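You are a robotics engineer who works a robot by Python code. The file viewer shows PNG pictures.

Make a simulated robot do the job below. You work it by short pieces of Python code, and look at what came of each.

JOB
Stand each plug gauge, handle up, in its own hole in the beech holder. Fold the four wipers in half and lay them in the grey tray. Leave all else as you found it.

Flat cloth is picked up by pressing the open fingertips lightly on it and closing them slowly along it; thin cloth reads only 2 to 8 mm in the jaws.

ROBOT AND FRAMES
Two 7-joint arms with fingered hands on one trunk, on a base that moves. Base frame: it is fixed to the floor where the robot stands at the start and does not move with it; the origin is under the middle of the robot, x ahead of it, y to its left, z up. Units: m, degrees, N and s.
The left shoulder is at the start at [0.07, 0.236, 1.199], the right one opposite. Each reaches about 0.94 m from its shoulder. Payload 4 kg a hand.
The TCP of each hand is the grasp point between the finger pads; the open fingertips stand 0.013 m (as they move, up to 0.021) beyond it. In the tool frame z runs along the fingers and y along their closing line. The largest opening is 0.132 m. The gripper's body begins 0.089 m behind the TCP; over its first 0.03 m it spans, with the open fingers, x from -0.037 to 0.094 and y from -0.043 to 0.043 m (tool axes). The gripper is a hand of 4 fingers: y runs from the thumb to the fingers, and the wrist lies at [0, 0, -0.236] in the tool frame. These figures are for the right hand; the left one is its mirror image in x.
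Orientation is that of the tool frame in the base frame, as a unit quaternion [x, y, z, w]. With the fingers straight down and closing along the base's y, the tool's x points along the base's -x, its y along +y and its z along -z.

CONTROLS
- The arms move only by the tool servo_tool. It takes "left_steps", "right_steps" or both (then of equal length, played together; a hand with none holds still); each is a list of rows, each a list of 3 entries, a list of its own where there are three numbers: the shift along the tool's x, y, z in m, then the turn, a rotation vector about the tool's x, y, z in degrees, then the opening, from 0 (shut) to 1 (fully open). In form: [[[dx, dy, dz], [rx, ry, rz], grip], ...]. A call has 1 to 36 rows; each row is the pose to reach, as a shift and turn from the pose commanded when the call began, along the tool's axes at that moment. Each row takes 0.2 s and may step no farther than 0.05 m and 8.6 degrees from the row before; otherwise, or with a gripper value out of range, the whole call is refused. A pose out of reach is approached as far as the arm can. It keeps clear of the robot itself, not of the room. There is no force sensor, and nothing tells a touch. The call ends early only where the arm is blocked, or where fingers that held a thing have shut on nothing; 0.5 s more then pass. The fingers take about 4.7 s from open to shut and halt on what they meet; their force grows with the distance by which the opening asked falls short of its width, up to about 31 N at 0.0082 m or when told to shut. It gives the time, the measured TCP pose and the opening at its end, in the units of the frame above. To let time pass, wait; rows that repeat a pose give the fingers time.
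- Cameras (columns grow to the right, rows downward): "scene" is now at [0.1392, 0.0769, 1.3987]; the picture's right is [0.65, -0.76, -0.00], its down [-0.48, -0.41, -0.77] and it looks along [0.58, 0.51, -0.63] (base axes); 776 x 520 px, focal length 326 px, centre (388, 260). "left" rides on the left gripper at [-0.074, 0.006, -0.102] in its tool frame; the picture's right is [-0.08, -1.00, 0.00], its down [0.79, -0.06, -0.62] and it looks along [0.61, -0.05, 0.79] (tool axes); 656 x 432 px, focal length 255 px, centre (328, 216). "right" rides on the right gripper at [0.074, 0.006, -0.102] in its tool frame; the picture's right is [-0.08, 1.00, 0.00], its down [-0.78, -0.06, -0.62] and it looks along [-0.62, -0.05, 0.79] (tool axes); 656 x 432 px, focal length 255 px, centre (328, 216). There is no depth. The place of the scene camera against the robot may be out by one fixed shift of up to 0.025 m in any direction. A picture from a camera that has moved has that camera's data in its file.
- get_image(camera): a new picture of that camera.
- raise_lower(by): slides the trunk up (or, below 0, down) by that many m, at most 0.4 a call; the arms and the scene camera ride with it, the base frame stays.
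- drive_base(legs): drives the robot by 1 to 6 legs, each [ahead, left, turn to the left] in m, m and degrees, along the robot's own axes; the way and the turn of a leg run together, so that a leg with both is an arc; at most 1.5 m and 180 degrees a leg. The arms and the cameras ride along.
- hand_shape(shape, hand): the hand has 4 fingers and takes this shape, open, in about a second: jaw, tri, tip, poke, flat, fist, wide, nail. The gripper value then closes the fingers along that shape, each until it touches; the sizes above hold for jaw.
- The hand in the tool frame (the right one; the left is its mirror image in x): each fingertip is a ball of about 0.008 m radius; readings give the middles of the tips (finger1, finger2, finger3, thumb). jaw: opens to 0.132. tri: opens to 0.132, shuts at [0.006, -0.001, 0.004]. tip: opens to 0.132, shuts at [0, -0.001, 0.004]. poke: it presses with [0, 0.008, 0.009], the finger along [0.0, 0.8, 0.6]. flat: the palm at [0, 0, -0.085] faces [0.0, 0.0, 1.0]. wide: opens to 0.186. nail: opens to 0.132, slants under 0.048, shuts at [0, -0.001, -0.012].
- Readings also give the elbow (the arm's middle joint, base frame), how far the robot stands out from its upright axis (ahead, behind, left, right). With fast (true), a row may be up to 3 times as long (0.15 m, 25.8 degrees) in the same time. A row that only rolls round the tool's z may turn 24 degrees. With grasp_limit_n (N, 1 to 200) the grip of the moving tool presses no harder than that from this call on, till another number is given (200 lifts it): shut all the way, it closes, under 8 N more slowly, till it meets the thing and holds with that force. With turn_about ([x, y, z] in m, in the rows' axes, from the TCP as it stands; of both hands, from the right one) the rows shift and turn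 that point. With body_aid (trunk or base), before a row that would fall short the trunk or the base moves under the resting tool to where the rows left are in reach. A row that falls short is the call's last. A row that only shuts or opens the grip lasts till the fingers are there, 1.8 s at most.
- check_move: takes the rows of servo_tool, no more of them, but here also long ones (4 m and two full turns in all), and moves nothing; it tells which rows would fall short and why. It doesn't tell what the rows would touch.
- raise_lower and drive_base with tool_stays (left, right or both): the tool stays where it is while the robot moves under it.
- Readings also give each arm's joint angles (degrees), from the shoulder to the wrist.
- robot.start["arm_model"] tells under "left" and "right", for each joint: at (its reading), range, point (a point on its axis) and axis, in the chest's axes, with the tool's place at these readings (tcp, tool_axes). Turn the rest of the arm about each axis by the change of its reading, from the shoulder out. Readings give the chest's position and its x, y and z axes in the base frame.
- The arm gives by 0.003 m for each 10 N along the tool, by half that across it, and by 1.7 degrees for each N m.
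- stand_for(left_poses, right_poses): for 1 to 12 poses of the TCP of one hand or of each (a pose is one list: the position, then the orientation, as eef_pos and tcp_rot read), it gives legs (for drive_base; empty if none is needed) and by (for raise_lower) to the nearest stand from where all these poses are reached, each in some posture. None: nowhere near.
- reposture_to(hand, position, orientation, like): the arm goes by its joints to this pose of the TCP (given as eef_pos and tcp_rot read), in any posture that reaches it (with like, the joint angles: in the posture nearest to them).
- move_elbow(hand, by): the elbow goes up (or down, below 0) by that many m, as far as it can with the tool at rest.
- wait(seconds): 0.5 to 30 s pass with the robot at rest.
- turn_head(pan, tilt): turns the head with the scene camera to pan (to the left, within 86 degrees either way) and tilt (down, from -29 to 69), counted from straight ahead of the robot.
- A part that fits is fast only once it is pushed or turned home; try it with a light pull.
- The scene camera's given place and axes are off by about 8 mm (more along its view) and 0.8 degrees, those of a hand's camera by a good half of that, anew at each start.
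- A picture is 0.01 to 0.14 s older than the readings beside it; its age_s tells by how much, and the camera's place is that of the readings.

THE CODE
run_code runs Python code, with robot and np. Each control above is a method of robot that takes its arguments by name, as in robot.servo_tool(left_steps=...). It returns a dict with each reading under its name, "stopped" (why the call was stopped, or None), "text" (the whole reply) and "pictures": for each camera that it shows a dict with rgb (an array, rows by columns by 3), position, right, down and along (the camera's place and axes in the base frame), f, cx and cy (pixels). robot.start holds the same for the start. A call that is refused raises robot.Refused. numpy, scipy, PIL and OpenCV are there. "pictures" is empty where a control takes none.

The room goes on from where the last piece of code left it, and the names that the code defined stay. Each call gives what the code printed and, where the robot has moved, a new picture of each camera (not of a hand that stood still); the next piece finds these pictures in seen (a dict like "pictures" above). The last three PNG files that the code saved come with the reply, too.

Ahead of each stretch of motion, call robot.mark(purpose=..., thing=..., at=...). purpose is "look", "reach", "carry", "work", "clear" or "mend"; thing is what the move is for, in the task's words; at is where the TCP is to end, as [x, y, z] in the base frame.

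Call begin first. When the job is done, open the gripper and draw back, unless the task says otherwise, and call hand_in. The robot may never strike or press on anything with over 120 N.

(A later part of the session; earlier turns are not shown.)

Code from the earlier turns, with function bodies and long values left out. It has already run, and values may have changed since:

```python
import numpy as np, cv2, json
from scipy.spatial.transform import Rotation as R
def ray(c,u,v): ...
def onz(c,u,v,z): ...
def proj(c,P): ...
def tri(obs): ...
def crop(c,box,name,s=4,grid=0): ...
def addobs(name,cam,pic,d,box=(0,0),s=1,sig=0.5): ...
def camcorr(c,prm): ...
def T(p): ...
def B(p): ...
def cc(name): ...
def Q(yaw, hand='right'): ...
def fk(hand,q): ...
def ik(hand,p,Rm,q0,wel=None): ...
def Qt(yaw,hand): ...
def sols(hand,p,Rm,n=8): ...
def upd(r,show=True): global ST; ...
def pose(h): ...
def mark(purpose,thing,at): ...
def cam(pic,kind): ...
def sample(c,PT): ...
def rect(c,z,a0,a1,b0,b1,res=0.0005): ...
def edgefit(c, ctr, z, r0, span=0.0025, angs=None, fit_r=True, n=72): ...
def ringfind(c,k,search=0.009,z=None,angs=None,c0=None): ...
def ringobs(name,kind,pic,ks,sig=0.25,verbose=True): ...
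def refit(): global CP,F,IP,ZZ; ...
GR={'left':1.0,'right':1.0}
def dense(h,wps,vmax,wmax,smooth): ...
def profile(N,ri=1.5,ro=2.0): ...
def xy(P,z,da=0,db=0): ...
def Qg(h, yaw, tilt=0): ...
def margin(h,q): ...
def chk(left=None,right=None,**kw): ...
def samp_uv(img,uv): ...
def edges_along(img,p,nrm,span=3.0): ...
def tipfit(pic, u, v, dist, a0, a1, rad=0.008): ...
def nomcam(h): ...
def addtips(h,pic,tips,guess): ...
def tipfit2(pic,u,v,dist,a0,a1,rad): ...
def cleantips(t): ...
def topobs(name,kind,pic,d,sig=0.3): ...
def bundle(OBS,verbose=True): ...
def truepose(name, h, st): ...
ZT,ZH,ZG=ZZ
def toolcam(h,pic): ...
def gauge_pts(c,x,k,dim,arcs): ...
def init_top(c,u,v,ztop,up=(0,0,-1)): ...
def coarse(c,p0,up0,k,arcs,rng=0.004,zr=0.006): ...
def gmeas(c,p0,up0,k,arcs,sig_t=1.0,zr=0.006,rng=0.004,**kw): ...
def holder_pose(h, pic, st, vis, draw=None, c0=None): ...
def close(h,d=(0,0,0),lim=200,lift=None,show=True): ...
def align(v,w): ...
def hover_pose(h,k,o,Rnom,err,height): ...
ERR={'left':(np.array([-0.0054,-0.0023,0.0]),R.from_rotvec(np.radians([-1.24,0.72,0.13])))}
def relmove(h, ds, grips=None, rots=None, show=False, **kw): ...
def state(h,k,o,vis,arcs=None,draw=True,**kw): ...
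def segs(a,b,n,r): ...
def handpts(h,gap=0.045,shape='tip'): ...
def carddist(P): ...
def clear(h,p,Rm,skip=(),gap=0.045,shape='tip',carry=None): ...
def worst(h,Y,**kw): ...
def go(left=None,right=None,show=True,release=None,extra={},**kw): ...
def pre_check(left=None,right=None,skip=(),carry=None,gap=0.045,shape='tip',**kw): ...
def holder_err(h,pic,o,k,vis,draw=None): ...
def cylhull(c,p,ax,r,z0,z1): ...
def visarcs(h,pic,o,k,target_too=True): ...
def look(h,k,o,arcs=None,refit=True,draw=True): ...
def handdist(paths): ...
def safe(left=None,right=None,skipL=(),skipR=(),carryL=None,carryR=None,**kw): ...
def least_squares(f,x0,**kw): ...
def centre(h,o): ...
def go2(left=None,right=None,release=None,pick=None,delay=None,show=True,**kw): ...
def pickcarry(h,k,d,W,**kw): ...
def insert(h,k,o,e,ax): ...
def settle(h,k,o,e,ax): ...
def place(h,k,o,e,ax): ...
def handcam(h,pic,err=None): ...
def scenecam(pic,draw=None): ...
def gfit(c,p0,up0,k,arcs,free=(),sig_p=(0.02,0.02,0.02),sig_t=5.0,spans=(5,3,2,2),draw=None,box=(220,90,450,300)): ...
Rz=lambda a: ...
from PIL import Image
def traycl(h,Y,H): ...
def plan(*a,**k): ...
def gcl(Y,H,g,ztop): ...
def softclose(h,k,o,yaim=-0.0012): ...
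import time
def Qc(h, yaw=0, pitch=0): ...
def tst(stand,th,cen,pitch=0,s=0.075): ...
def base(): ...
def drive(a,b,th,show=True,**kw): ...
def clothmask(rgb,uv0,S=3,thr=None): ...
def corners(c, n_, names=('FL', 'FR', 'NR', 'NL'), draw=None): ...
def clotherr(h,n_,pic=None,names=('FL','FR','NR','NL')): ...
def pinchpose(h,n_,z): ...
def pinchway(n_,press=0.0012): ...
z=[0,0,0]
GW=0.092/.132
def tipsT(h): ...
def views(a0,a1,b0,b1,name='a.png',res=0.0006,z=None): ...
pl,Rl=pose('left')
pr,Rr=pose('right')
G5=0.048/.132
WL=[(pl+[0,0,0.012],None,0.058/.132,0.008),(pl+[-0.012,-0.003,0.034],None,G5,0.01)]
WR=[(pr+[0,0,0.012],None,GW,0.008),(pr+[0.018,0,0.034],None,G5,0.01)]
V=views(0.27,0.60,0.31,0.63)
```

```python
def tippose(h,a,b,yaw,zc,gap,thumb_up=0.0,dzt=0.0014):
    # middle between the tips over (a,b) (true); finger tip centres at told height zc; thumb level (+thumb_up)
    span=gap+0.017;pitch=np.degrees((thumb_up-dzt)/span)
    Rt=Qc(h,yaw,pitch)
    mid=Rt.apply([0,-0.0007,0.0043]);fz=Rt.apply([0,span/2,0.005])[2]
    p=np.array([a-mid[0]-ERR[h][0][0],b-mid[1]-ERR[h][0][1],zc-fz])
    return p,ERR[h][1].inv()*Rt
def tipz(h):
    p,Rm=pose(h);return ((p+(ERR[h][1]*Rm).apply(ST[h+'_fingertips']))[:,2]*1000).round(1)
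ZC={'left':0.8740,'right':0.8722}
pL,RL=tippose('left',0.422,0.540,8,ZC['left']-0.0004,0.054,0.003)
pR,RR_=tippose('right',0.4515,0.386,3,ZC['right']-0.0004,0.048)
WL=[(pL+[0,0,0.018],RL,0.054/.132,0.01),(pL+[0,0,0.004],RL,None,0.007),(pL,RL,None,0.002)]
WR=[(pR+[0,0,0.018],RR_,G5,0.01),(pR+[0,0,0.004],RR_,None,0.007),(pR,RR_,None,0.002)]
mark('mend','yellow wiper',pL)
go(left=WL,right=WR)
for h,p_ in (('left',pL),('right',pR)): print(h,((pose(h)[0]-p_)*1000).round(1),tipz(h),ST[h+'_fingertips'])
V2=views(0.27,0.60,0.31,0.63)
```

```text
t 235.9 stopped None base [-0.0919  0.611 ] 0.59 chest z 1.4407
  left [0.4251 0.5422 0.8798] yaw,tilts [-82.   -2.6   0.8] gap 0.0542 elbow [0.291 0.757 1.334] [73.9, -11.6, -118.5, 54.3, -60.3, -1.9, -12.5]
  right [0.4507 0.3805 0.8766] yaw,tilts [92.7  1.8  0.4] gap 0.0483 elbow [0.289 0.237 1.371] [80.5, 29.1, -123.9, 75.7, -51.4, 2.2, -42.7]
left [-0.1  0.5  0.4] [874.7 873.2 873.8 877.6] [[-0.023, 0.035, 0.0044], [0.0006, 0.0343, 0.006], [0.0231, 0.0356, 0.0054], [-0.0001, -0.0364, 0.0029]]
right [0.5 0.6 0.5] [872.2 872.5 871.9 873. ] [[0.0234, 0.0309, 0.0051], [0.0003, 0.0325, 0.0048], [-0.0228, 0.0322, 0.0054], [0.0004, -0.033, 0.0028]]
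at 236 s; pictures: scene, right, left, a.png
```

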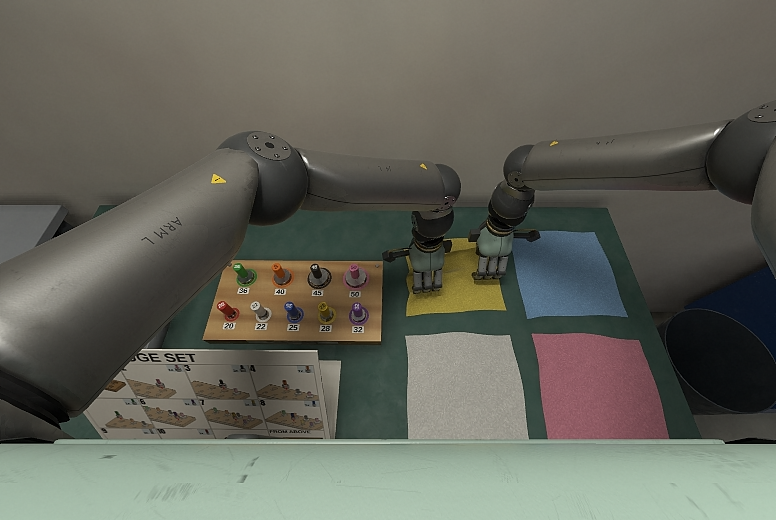

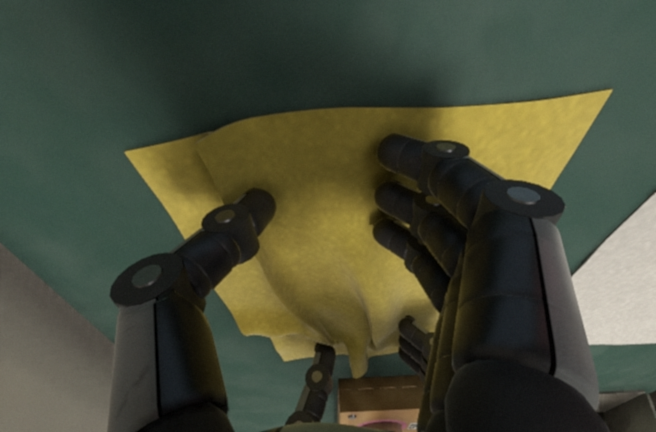

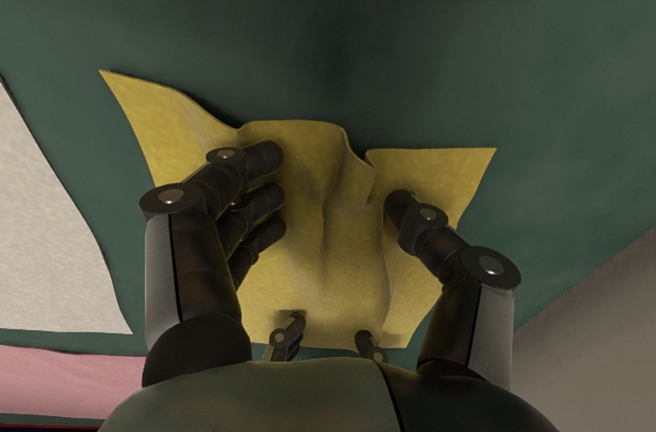

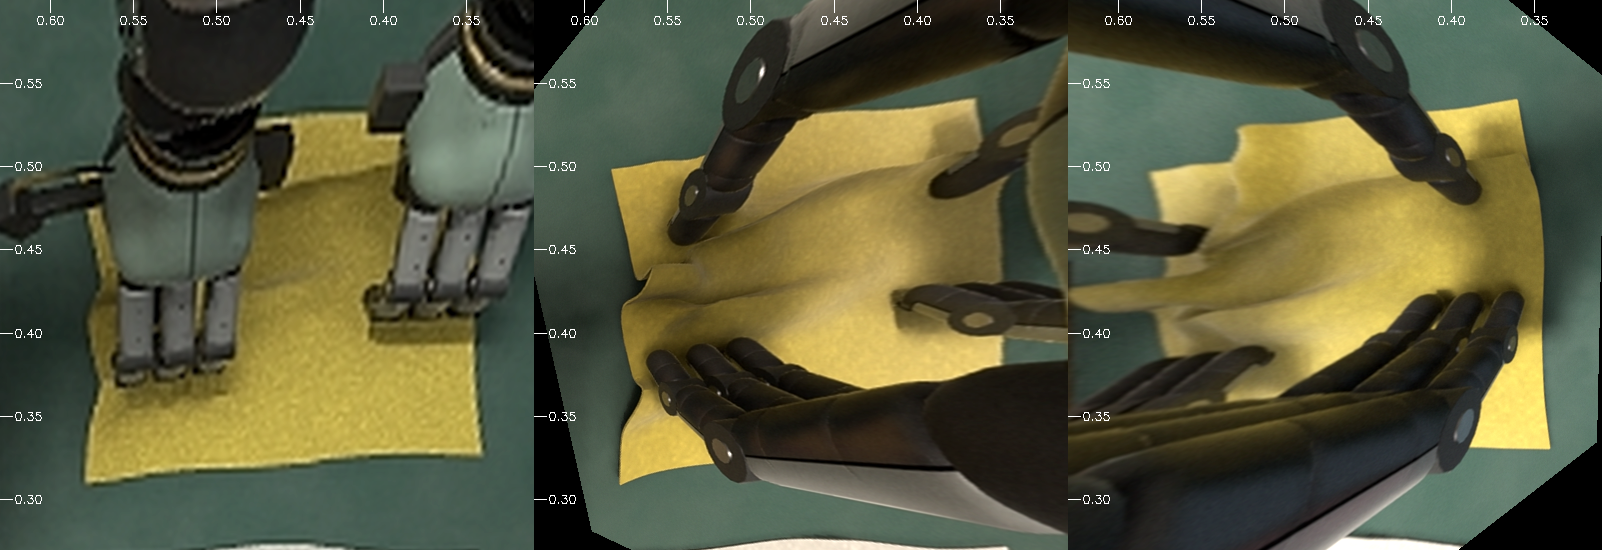

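```python
mark('work','yellow wiper',pose('left')[0])
gl=np.linspace(0.054,0.030,8)[1:]/.132;gr=np.linspace(0.048,0.0255,8)[1:]/.132
r=robot.servo_tool(left_steps=[[z,z,float(g)] for g in gl],right_steps=[[z,z,float(g)] for g in gr],grasp_limit_n=12);GR['left']=gl[-1];GR['right']=gr[-1];upd(r)
for h,p_ in (('left',pL),('right',pR)): print(h,((pose(h)[0]-p_)*1000).round(1),tipz(h),ST[h+'_fingertips'])
V3=views(0.27,0.60,0.31,0.63)
```

```text
t 239.2 stopped None base [-0.0919  0.611 ] 0.59 chest z 1.4407
  left [0.4252 0.5421 0.8796] yaw,tilts [-82.   -2.6   0.8] gap 0.0222 elbow [0.291 0.757 1.334] [73.9, -11.6, -118.5, 54.3, -60.2, -2.0, -12.5]
  right [0.4502 0.3804 0.8766] yaw,tilts [92.7  1.8  0.4] gap 0.0251 elbow [0.289 0.236 1.371] [80.5, 29.2, -123.9, 75.8, -51.4, 2.1, -42.6]
left [-0.   0.4  0.2] [873.8 873.9 874.3 876.8] [[-0.0231, 0.0181, 0.0054], [0.0002, 0.0185, 0.0054], [0.0223, 0.0183, 0.005], [-0.0008, -0.0189, 0.0031]]
right [0.  0.4 0.5] [871.9 871.9 871.9 872.7] [[0.0231, 0.0198, 0.0052], [-0.0004, 0.0207, 0.0052], [-0.0234, 0.0196, 0.0052], [0.0004, -0.021, 0.0034]]
at 239 s; pictures: scene, right, left, a.png
```

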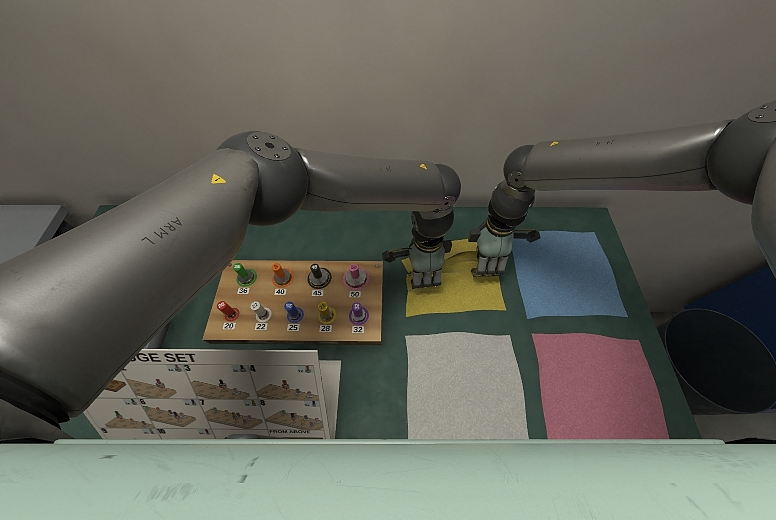

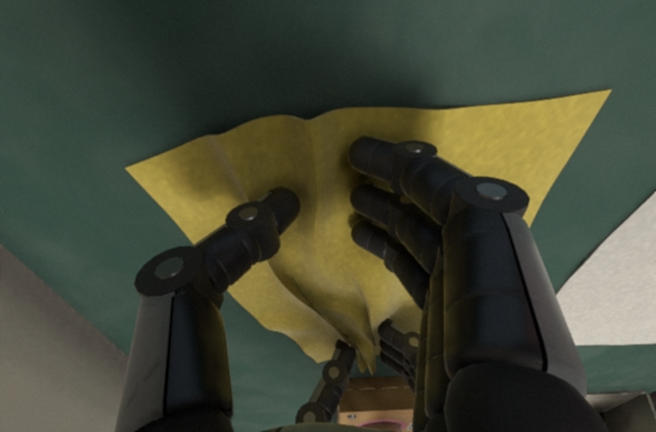

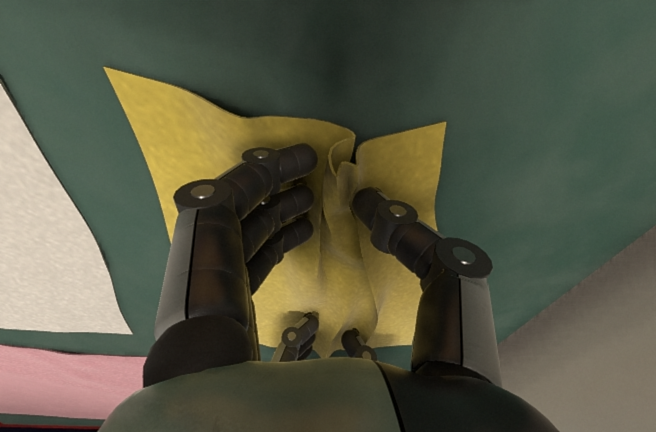

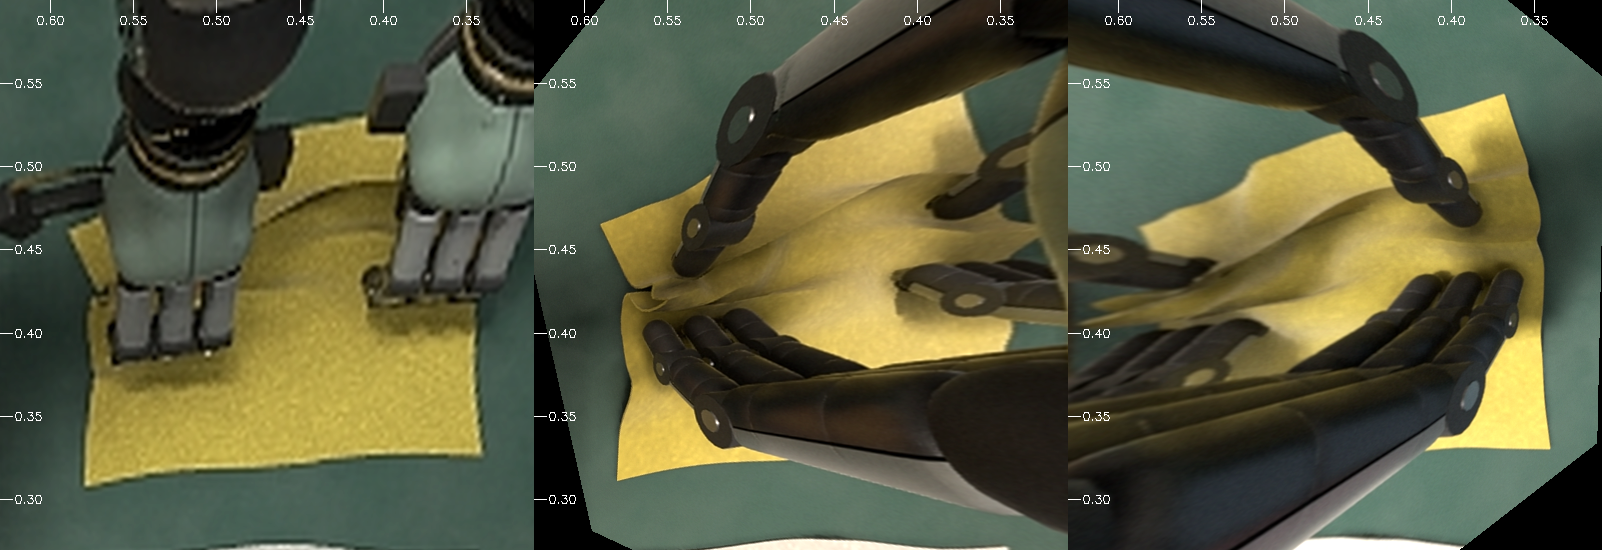

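```python
DZT={'left':0.0022,'right':0.0018}
def anchored(h,fa,fb,yaw,gap,thumb_up,press=0.0004):
    # middle finger tip stays over (fa,fb); returns told pose for this opening
    span=gap+0.017;u=R.from_euler('z',yaw,degrees=True).apply([1,0,0])
    pitch=np.degrees((thumb_up-DZT[h])/max(span,0.045));Rt=Qc(h,yaw,pitch)
    f=Rt.apply([0,span/2-0.0007,0.005])
    return np.array([fa-f[0]-ERR[h][0][0],fb-f[1]-ERR[h][0][1],ZC[h]-press-f[2]]),ERR[h][1].inv()*Rt
def rowsfrom(p0,R0,poses):
    return [[R0.inv().apply(p_-p0).round(5).tolist(),np.degrees((R0.inv()*R_).as_rotvec()).round(3).tolist(),float(g)] for p_,R_,g in poses]
def fingerT(h):
    p,Rm=pose(h);return p+ERR[h][0]+(ERR[h][1]*Rm).apply(ST[h+'_fingertips'])
fl=fingerT('left')[1];fr=fingerT('right')[1];print(fl,fr)
n=16
gL=np.r_[0.026,np.linspace(0.026,0.086,n)[1:]];gR=np.r_[np.linspace(0.025,0,7)[1:],np.zeros(n-6)]
lag=lambda g,g0:np.r_[g0,g[:-1]]
PL=[anchored('left',fl[0],fl[1],8,gg,0.0008)+(g/.132,) for g,gg in zip(gL,lag(gL,0.024))]
PR=[anchored('right',fr[0],fr[1],3,gg,0.0008)+(g/.132,) for g,gg in zip(gR,lag(gR,0.025))]
mark('mend','yellow wiper',PL[-1][0])
t0=time.time()
r=robot.servo_tool(left_steps=rowsfrom(pL,RL,PL),right_steps=rowsfrom(pR,RR_,PR),grasp_limit_n=12);print(time.time()-t0)
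GR['left']=PL[-1][2];GR['right']=0.0;upd(r)
for h,p_ in (('left',PL[-1][0]),('right',PR[-1][0])): print(h,((pose(h)[0]-p_)*1000).round(1),tipz(h),ST[h+'_fingertips'])
V4=views(0.27,0.60,0.31,0.63)
```

```text
[0.403  0.5375 0.8716] [0.4301 0.3858 0.8694]
5.045254230499268
t 242.9 stopped None base [-0.0919  0.611 ] 0.59 chest z 1.4407
  left [0.4549 0.5465 0.8785] yaw,tilts [-82.   -0.4   0.6] gap 0.0838 elbow [0.28  0.731 1.328] [72.6, -16.2, -121.0, 39.6, -60.6, 7.2, -20.1]
  right [0.4385 0.3807 0.8784] yaw,tilts [92.7  1.8  0.4] gap 0.0 elbow [0.285 0.227 1.373] [80.7, 30.7, -123.7, 79.2, -51.4, 0.2, -41.5]
left [-0.4  0.4  0.6] [874.  874.8 874.5 874.6] [[-0.0235, 0.0532, 0.0056], [-0.0003, 0.0506, 0.0047], [0.0231, 0.05, 0.005], [-0.0003, -0.0521, 0.0029]]
right [1.2 0.5 1.8] [875.3 871.3 875.4 875. ] [[0.0224, -0.0031, 0.003], [0.0005, 0.0106, 0.0073], [-0.0235, -0.002, 0.003], [0.0003, -0.006, 0.0033]]
at 243 s; pictures: scene, right, left, a.png
```

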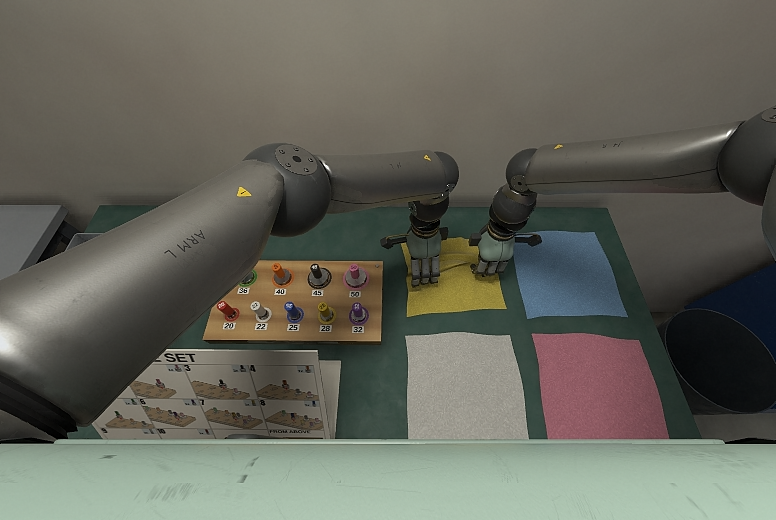

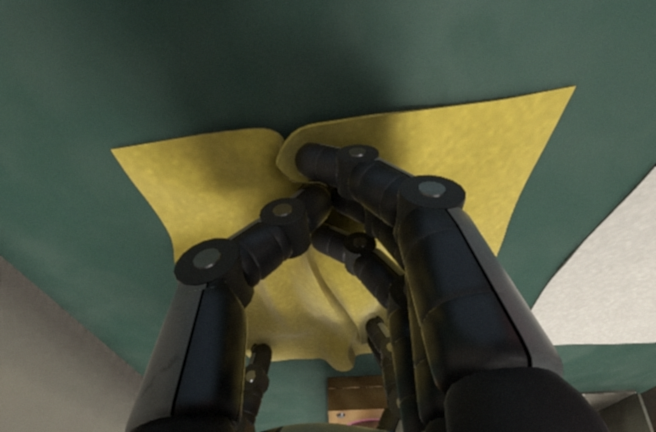

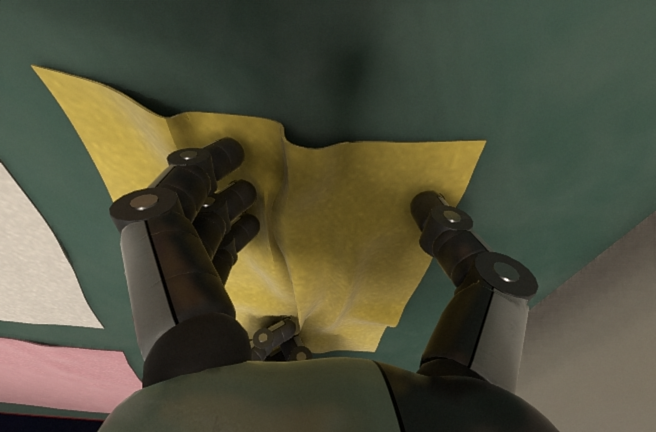

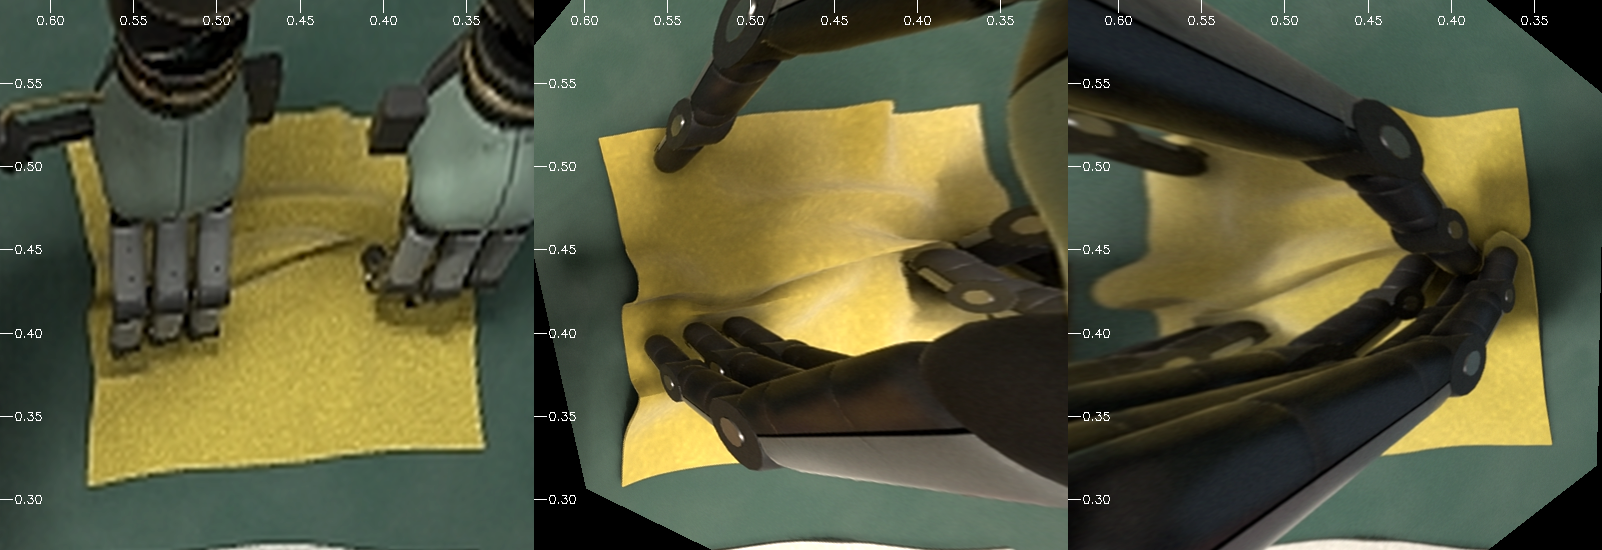

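```python
CMD={'left':PL[-1][:2],'right':PR[-1][:2]}
pa,Ra=anchored('left',0.394,0.538,8,0.034,0.0008)
pl,_=pose('left')
WL=[(pl+[0,0,0.012],None,GR['left'],0.008),(pl+[-0.012,-0.002,0.026],Ra,0.06/.132,0.008),(pa+[0,0,0.026],Ra,0.034/.132,0.004),(pa+[0,0,0.005],Ra,None,0.007),(pa,Ra,None,0.0025)]
st,paths=plan(left=WL)
# rows were made from the measured pose: take out the small give between it and the commanded one
off=pose('left')[1].inv().apply(pl-CMD['left'][0])
rows=[[(np.array(rw[0])+off).tolist(),rw[1],rw[2]] for rw in st['left_steps']];print(len(rows))
mark('mend','yellow wiper',pa)
r=robot.servo_tool(left_steps=rows);GR['left']=rows[-1][2];upd(r);CMD['left']=(pa,Ra)
print(((pose('left')[0]-pa)*1000).round(1),tipz('left'),ST['left_fingertips'])
V5=views(0.27,0.60,0.31,0.63)
```

```text
17
t 246.7 stopped None base [-0.0919  0.611 ] 0.59 chest z 1.4407
  left [0.4225 0.5442 0.8785] yaw,tilts [-82.6  -0.7   0.6] gap 0.0339 elbow [0.29  0.756 1.331] [73.3, -11.8, -117.9, 52.2, -61.2, 0.2, -14.9]
  right [0.4384 0.3807 0.8784] yaw,tilts [92.7  1.6  0.4] gap 0.0 elbow [0.285 0.227 1.373] [80.7, 30.7, -123.7, 79.2, -51.4, 0.2, -41.5]
[-0.1  1.   0.6] [874.1 874.2 874.4 873.8] [[-0.0236, 0.0249, 0.0048], [0.0001, 0.0258, 0.0047], [0.0226, 0.0258, 0.0045], [-0.0001, -0.0267, 0.0043]]
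at 247 s; pictures: scene, left, a.png
```

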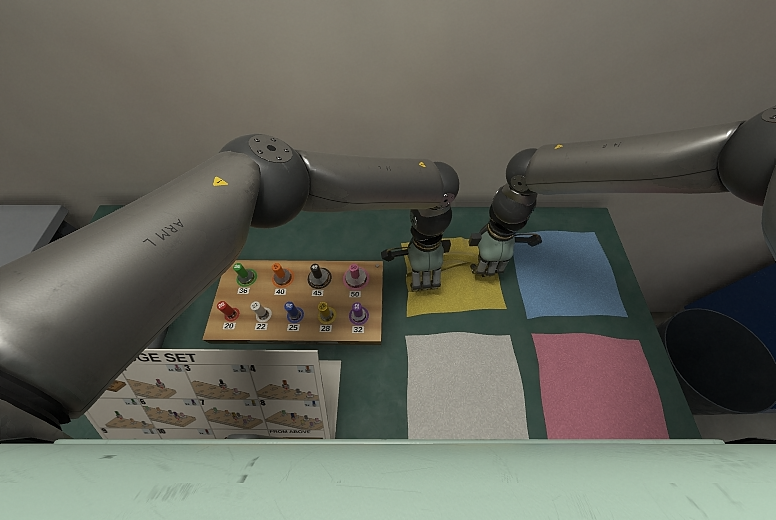

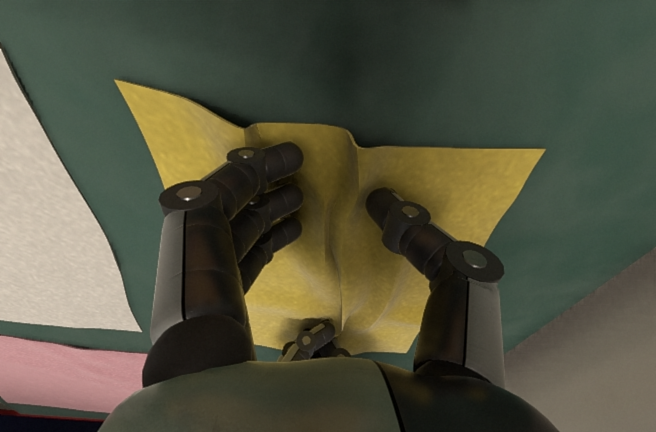

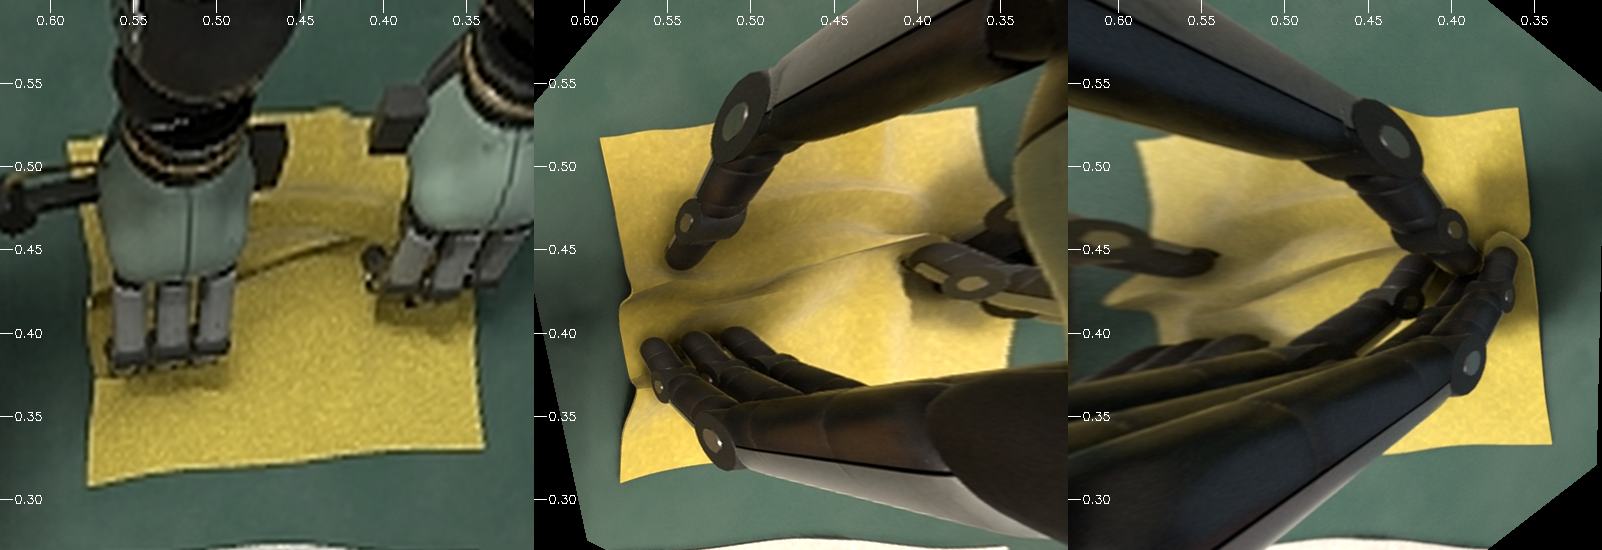

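```python
gL=np.r_[0.034,np.linspace(0.034,0,10)[1:],0,0]
PL=[anchored('left',0.394,0.538,8,gg,0.0018)+(g/.132,) for g,gg in zip(gL,lag(gL,0.034))]
mark('work','yellow wiper',PL[-1][0])
r=robot.servo_tool(left_steps=rowsfrom(*CMD['left'],PL),grasp_limit_n=12);GR['left']=0.0;upd(r);CMD['left']=PL[-1][:2]
print(((pose('left')[0]-PL[-1][0])*1000).round(1),tipz('left'),ST['left_fingertips'])
V6=views(0.27,0.60,0.31,0.63)
crop(V6['left'],(220,90,440,270),'b.png',4)
```

```text
t 249.8 stopped None base [-0.0919  0.611 ] 0.59 chest z 1.4407
  left [0.4056 0.5419 0.8787] yaw,tilts [-82.6  -1.6   0.8] gap 0.0034 elbow [0.292 0.765 1.331] [73.4, -10.2, -117.0, 58.3, -61.3, -3.9, -11.4]
  right [0.4381 0.3808 0.8784] yaw,tilts [92.7  1.8  0.4] gap 0.0 elbow [0.285 0.227 1.373] [80.7, 30.7, -123.7, 79.2, -51.4, 0.2, -41.6]
[-0.1  1.   0.2] [875.9 872.9 874.1 877.4] [[-0.023, 0.0048, 0.0028], [0.0009, 0.0114, 0.0058], [0.0231, 0.0066, 0.0046], [-0.0007, -0.0059, 0.0013]]
at 250 s; pictures: scene, left, a.png, b.png
```

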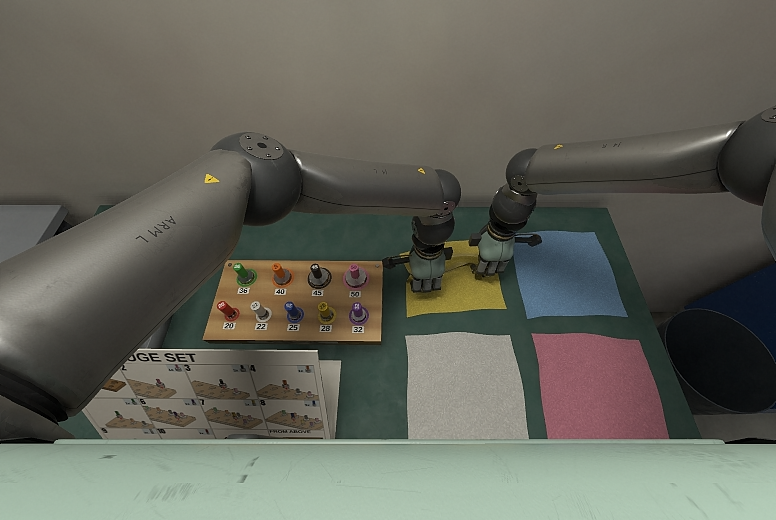

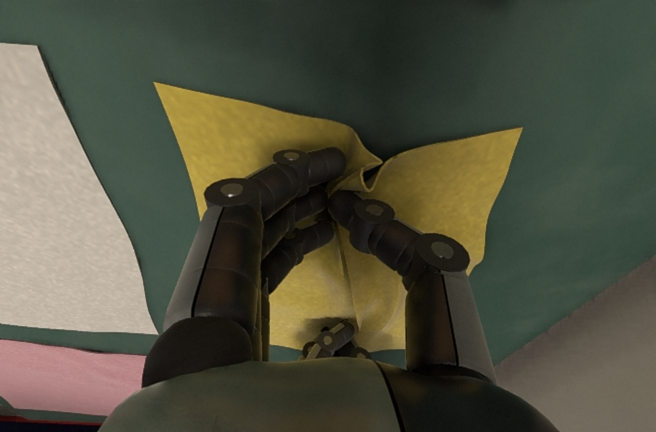

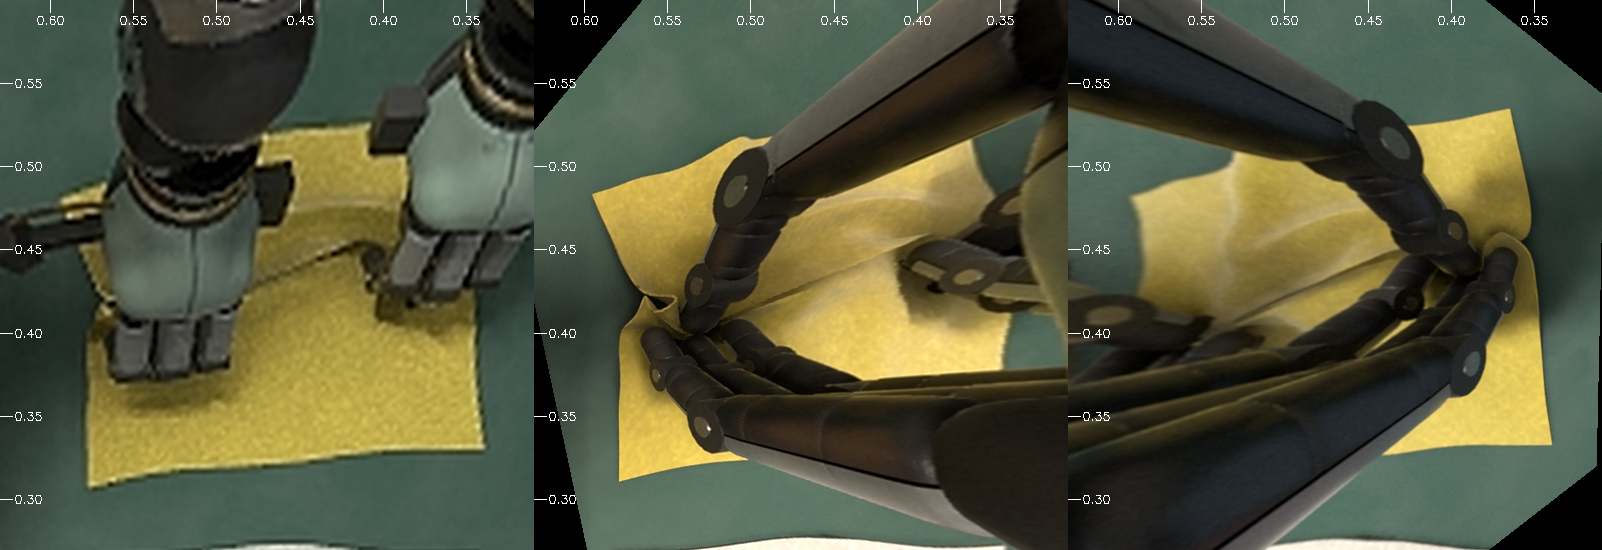

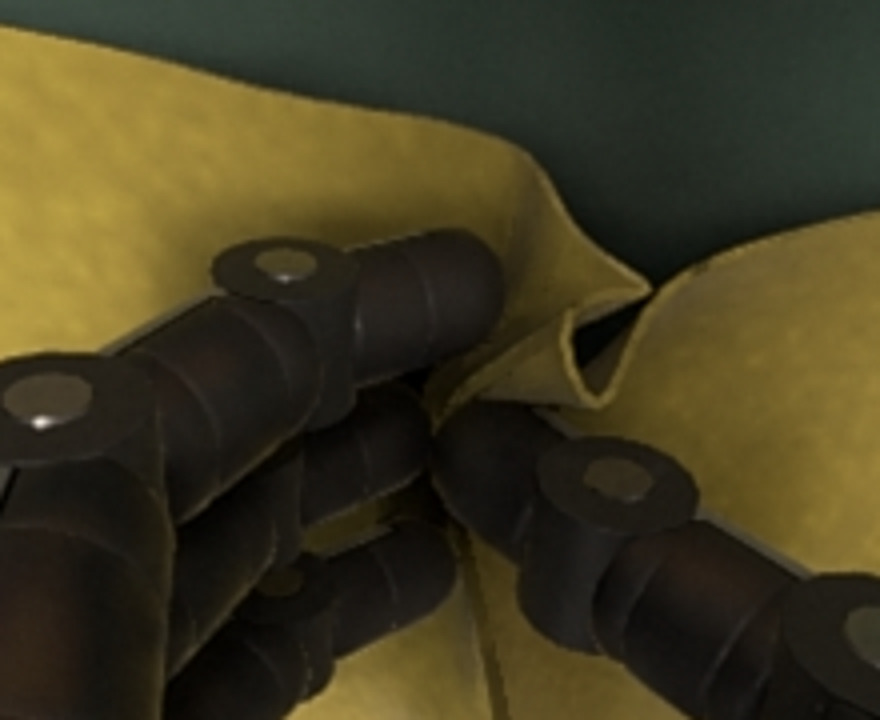

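```python
def cmdmove(ways,vmax=0.03,limit=None,show=True,**kw):
    # ways: {hand: waypoints}; rows are reckoned from the last commanded pose
    st,paths=plan(vmax=vmax,**ways,**kw)
    for h in ways:
        p0,R0=CMD[h];Y=paths[h]
        st[h+'_steps']=rowsfrom(p0,R0,[(y[:3],R.from_quat(y[3:]),rw[2]) for y,rw in zip(Y,st[h+'_steps'])])
    r=robot.servo_tool(**st,**({} if limit is None else {'grasp_limit_n':limit}));upd(r,show)
    for h in ways:
        GR[h]=st[h+'_steps'][-1][2]
        CMD[h]=(paths[h][-1][:3],R.from_quat(paths[h][-1][3:])) if r['stopped'] is None else pose(h)
    return r
ways={h:[(pose(h)[0]+[0,0,0.02],None,0.0,0.007),(pose(h)[0]+[0,0,0.05],None,0.0,0.012)] for h in ('left','right')}
mark('work','yellow wiper',ways['left'][-1][0])
r=cmdmove(ways,limit=20)
for h in ways: print(ST[h+'_fingertips'])
pic=robot.get_image(camera='scene')['pictures']['scene'];crop(pic,(370,190,560,350),'a.png',5)
```

```text
t 251.7 stopped stopped in row 7 (left hand): the held thing left the tool; the commanded pose is now the measured one base [-0.0919  0.611 ] 0.59 chest z 1.4407
  left [0.4049 0.5428 0.9255] yaw,tilts [-82.5  -2.1   0.8] gap 0.0 elbow [0.305 0.78  1.363] [79.1, -7.6, -114.7, 67.1, -64.6, -3.7, -6.5]
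  right [0.438  0.3814 0.9254] yaw,tilts [92.7  1.8  0.5] gap 0.0 elbow [0.282 0.212 1.402] [85.8, 33.7, -122.0, 85.6, -56.2, 0.4, -39.4]
[[-0.0223, -0.0031, 0.001], [0.0003, 0.0121, 0.0073], [0.0232, -0.0037, 0.0007], [-0.0002, 0.0025, -0.0016]]
[[0.0225, 0.0001, 0.0039], [0.0009, 0.0104, 0.0082], [-0.0233, 0.0003, 0.004], [0.0, -0.0014, 0.001]]
at 252 s; pictures: scene, right, left, a.png
```

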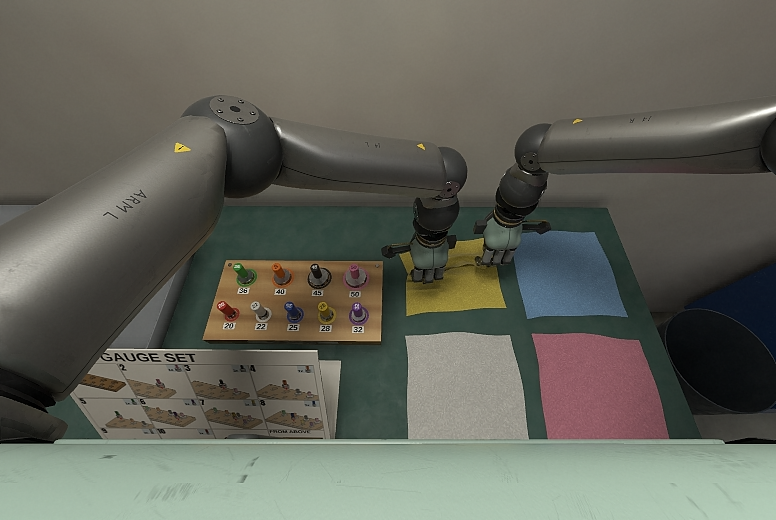

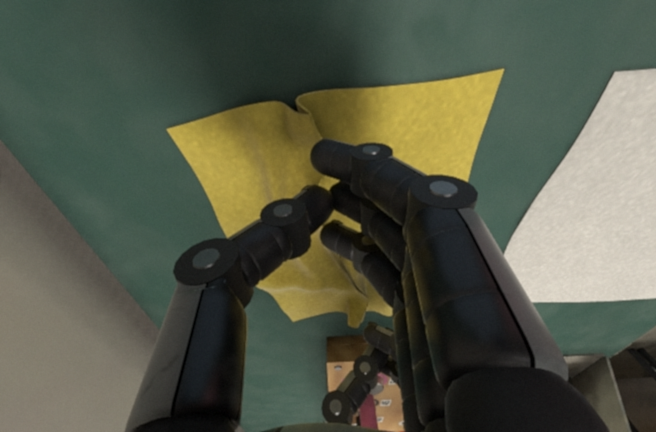

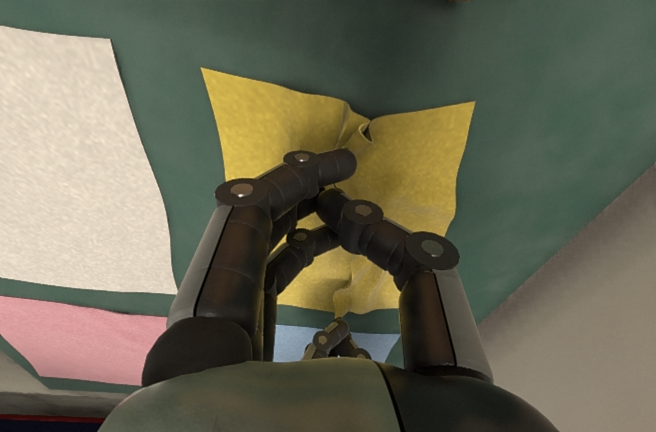

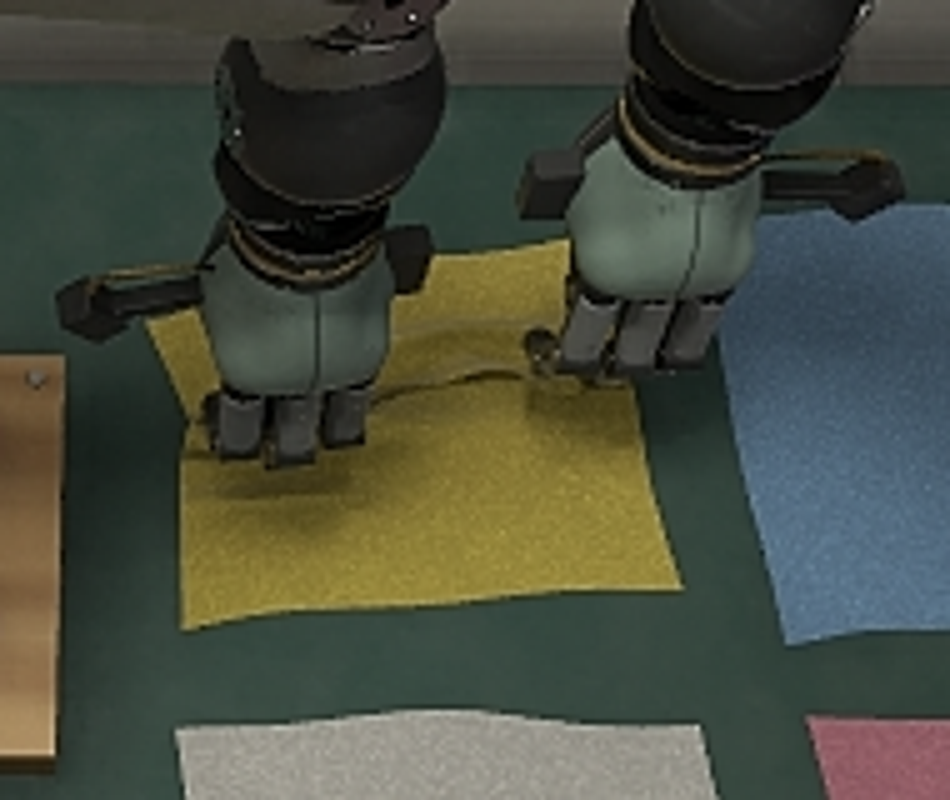

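```python
V7=views(0.27,0.60,0.31,0.63)
crop(V7['left'],(190,50,490,330),'b.png',4);crop(V7['right'],(160,60,510,340),'c.png',3.6)
```

```text
at 252 s; pictures: a.png, b.png, c.png
```

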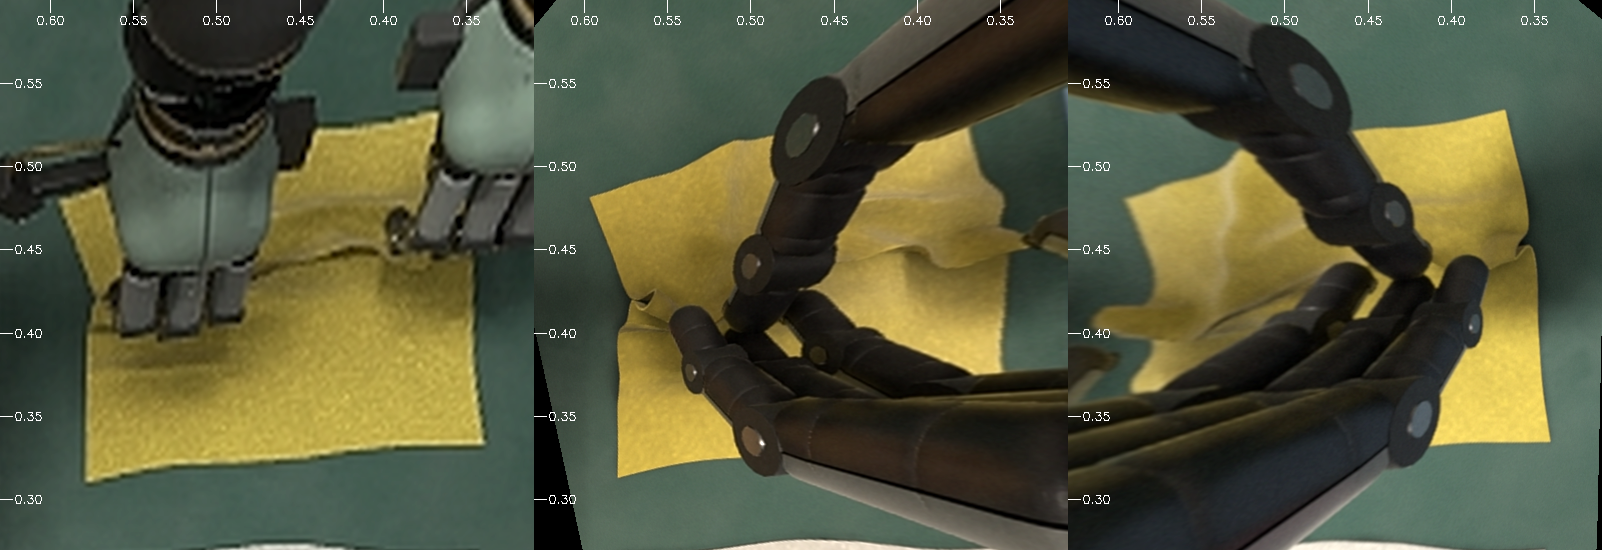

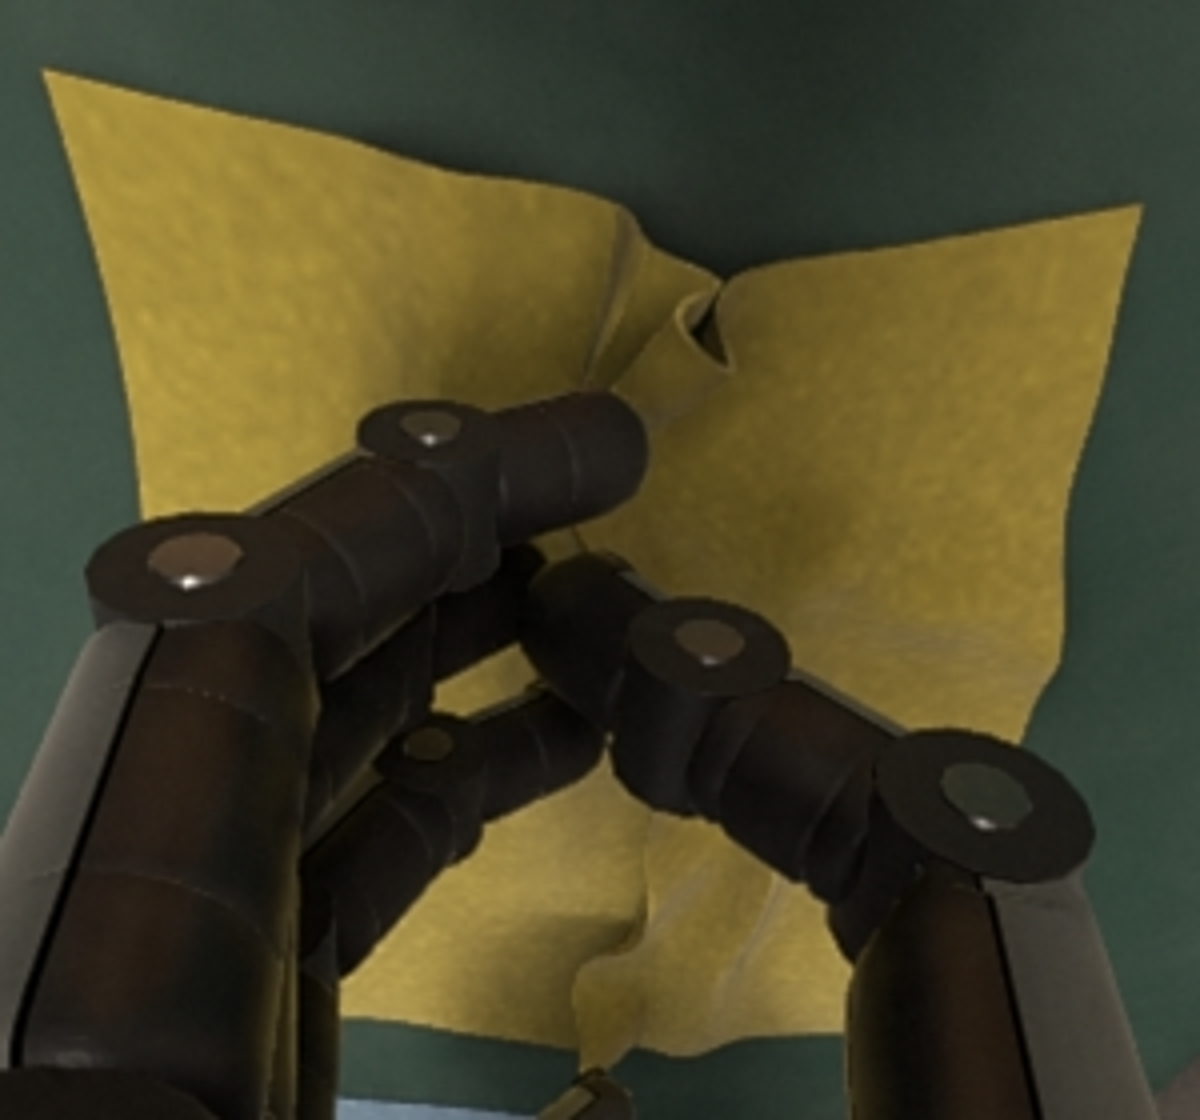

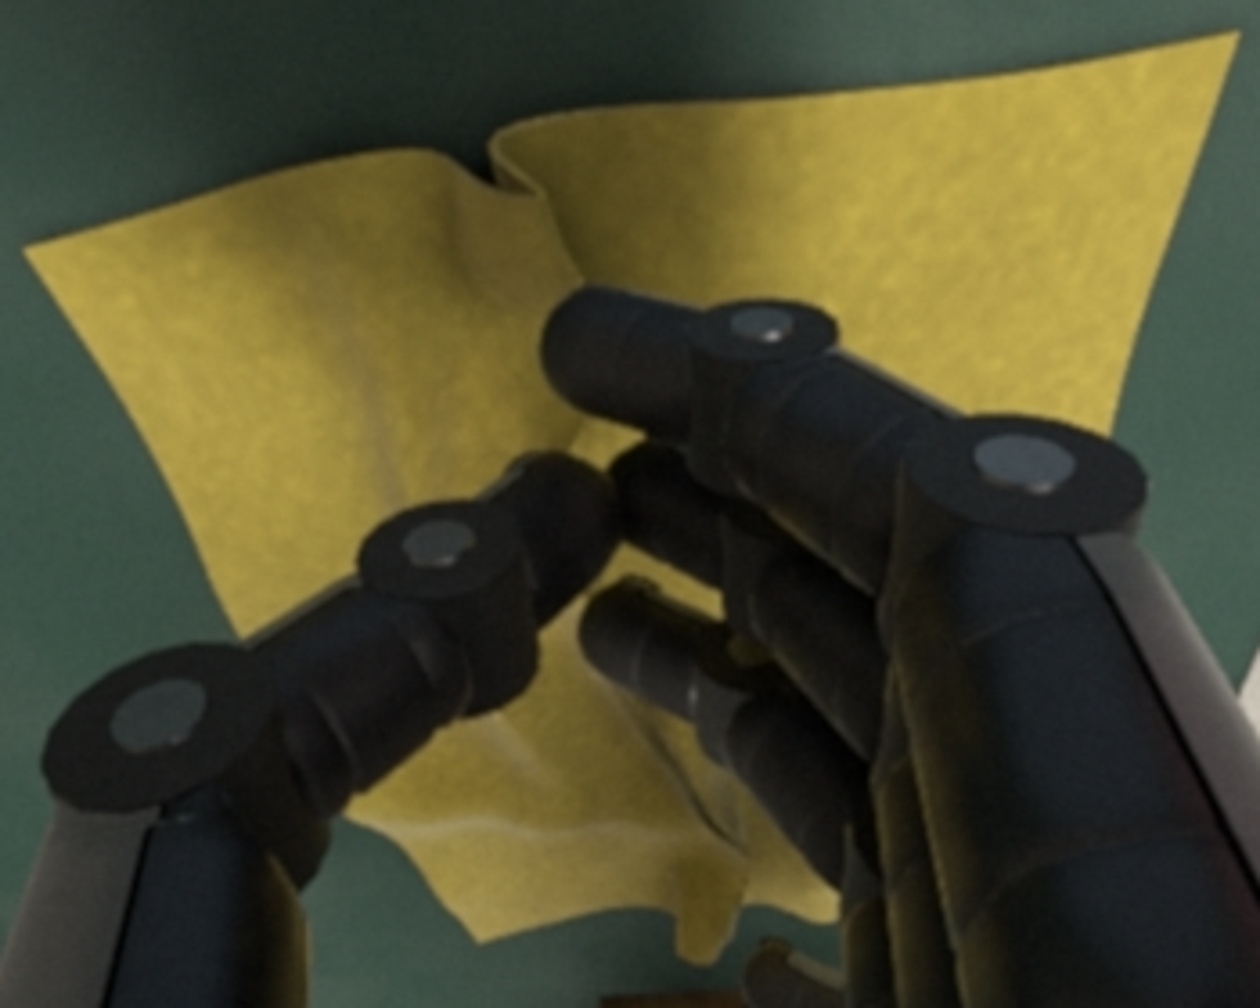

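```python
cL,cR=handcam('left',V7['left']),handcam('right',V7['right']);cS=cam(V7['scene'],'scene')
for nm,obs in (('left loop far top',[(cL,372.5,143),(cR,349,326)]),('left loop near top',[(cL,360,130),(cR,366,314)]),('right loop top',[(cR,310,114),(cL,338,318)])):
    P,res=tri(obs);print(nm,((T(P)-[0,0,ZT])*1000).round(1),res)
crop(V7['left'],(290,255,410,335),'a.png',9,grid=10);crop(V7['right'],(300,240,410,340),'b.png',9,grid=10);crop(V6['right'],(230,100,420,290),'c.png',5,grid=10)
```

```text
left loop far top [419.  565.6  25.3] [array([-1.1, -0.1]), array([-0.6,  0.2])]
left loop near top [405.7 566.8  13.7] [array([-11. ,  -0.2]), array([-6.2,  1.8])]
right loop top [446.9 358.1  15.2] [array([-3.7,  1. ]), array([-1.9, -0.2])]
at 252 s; pictures: a.png, b.png, c.png
```

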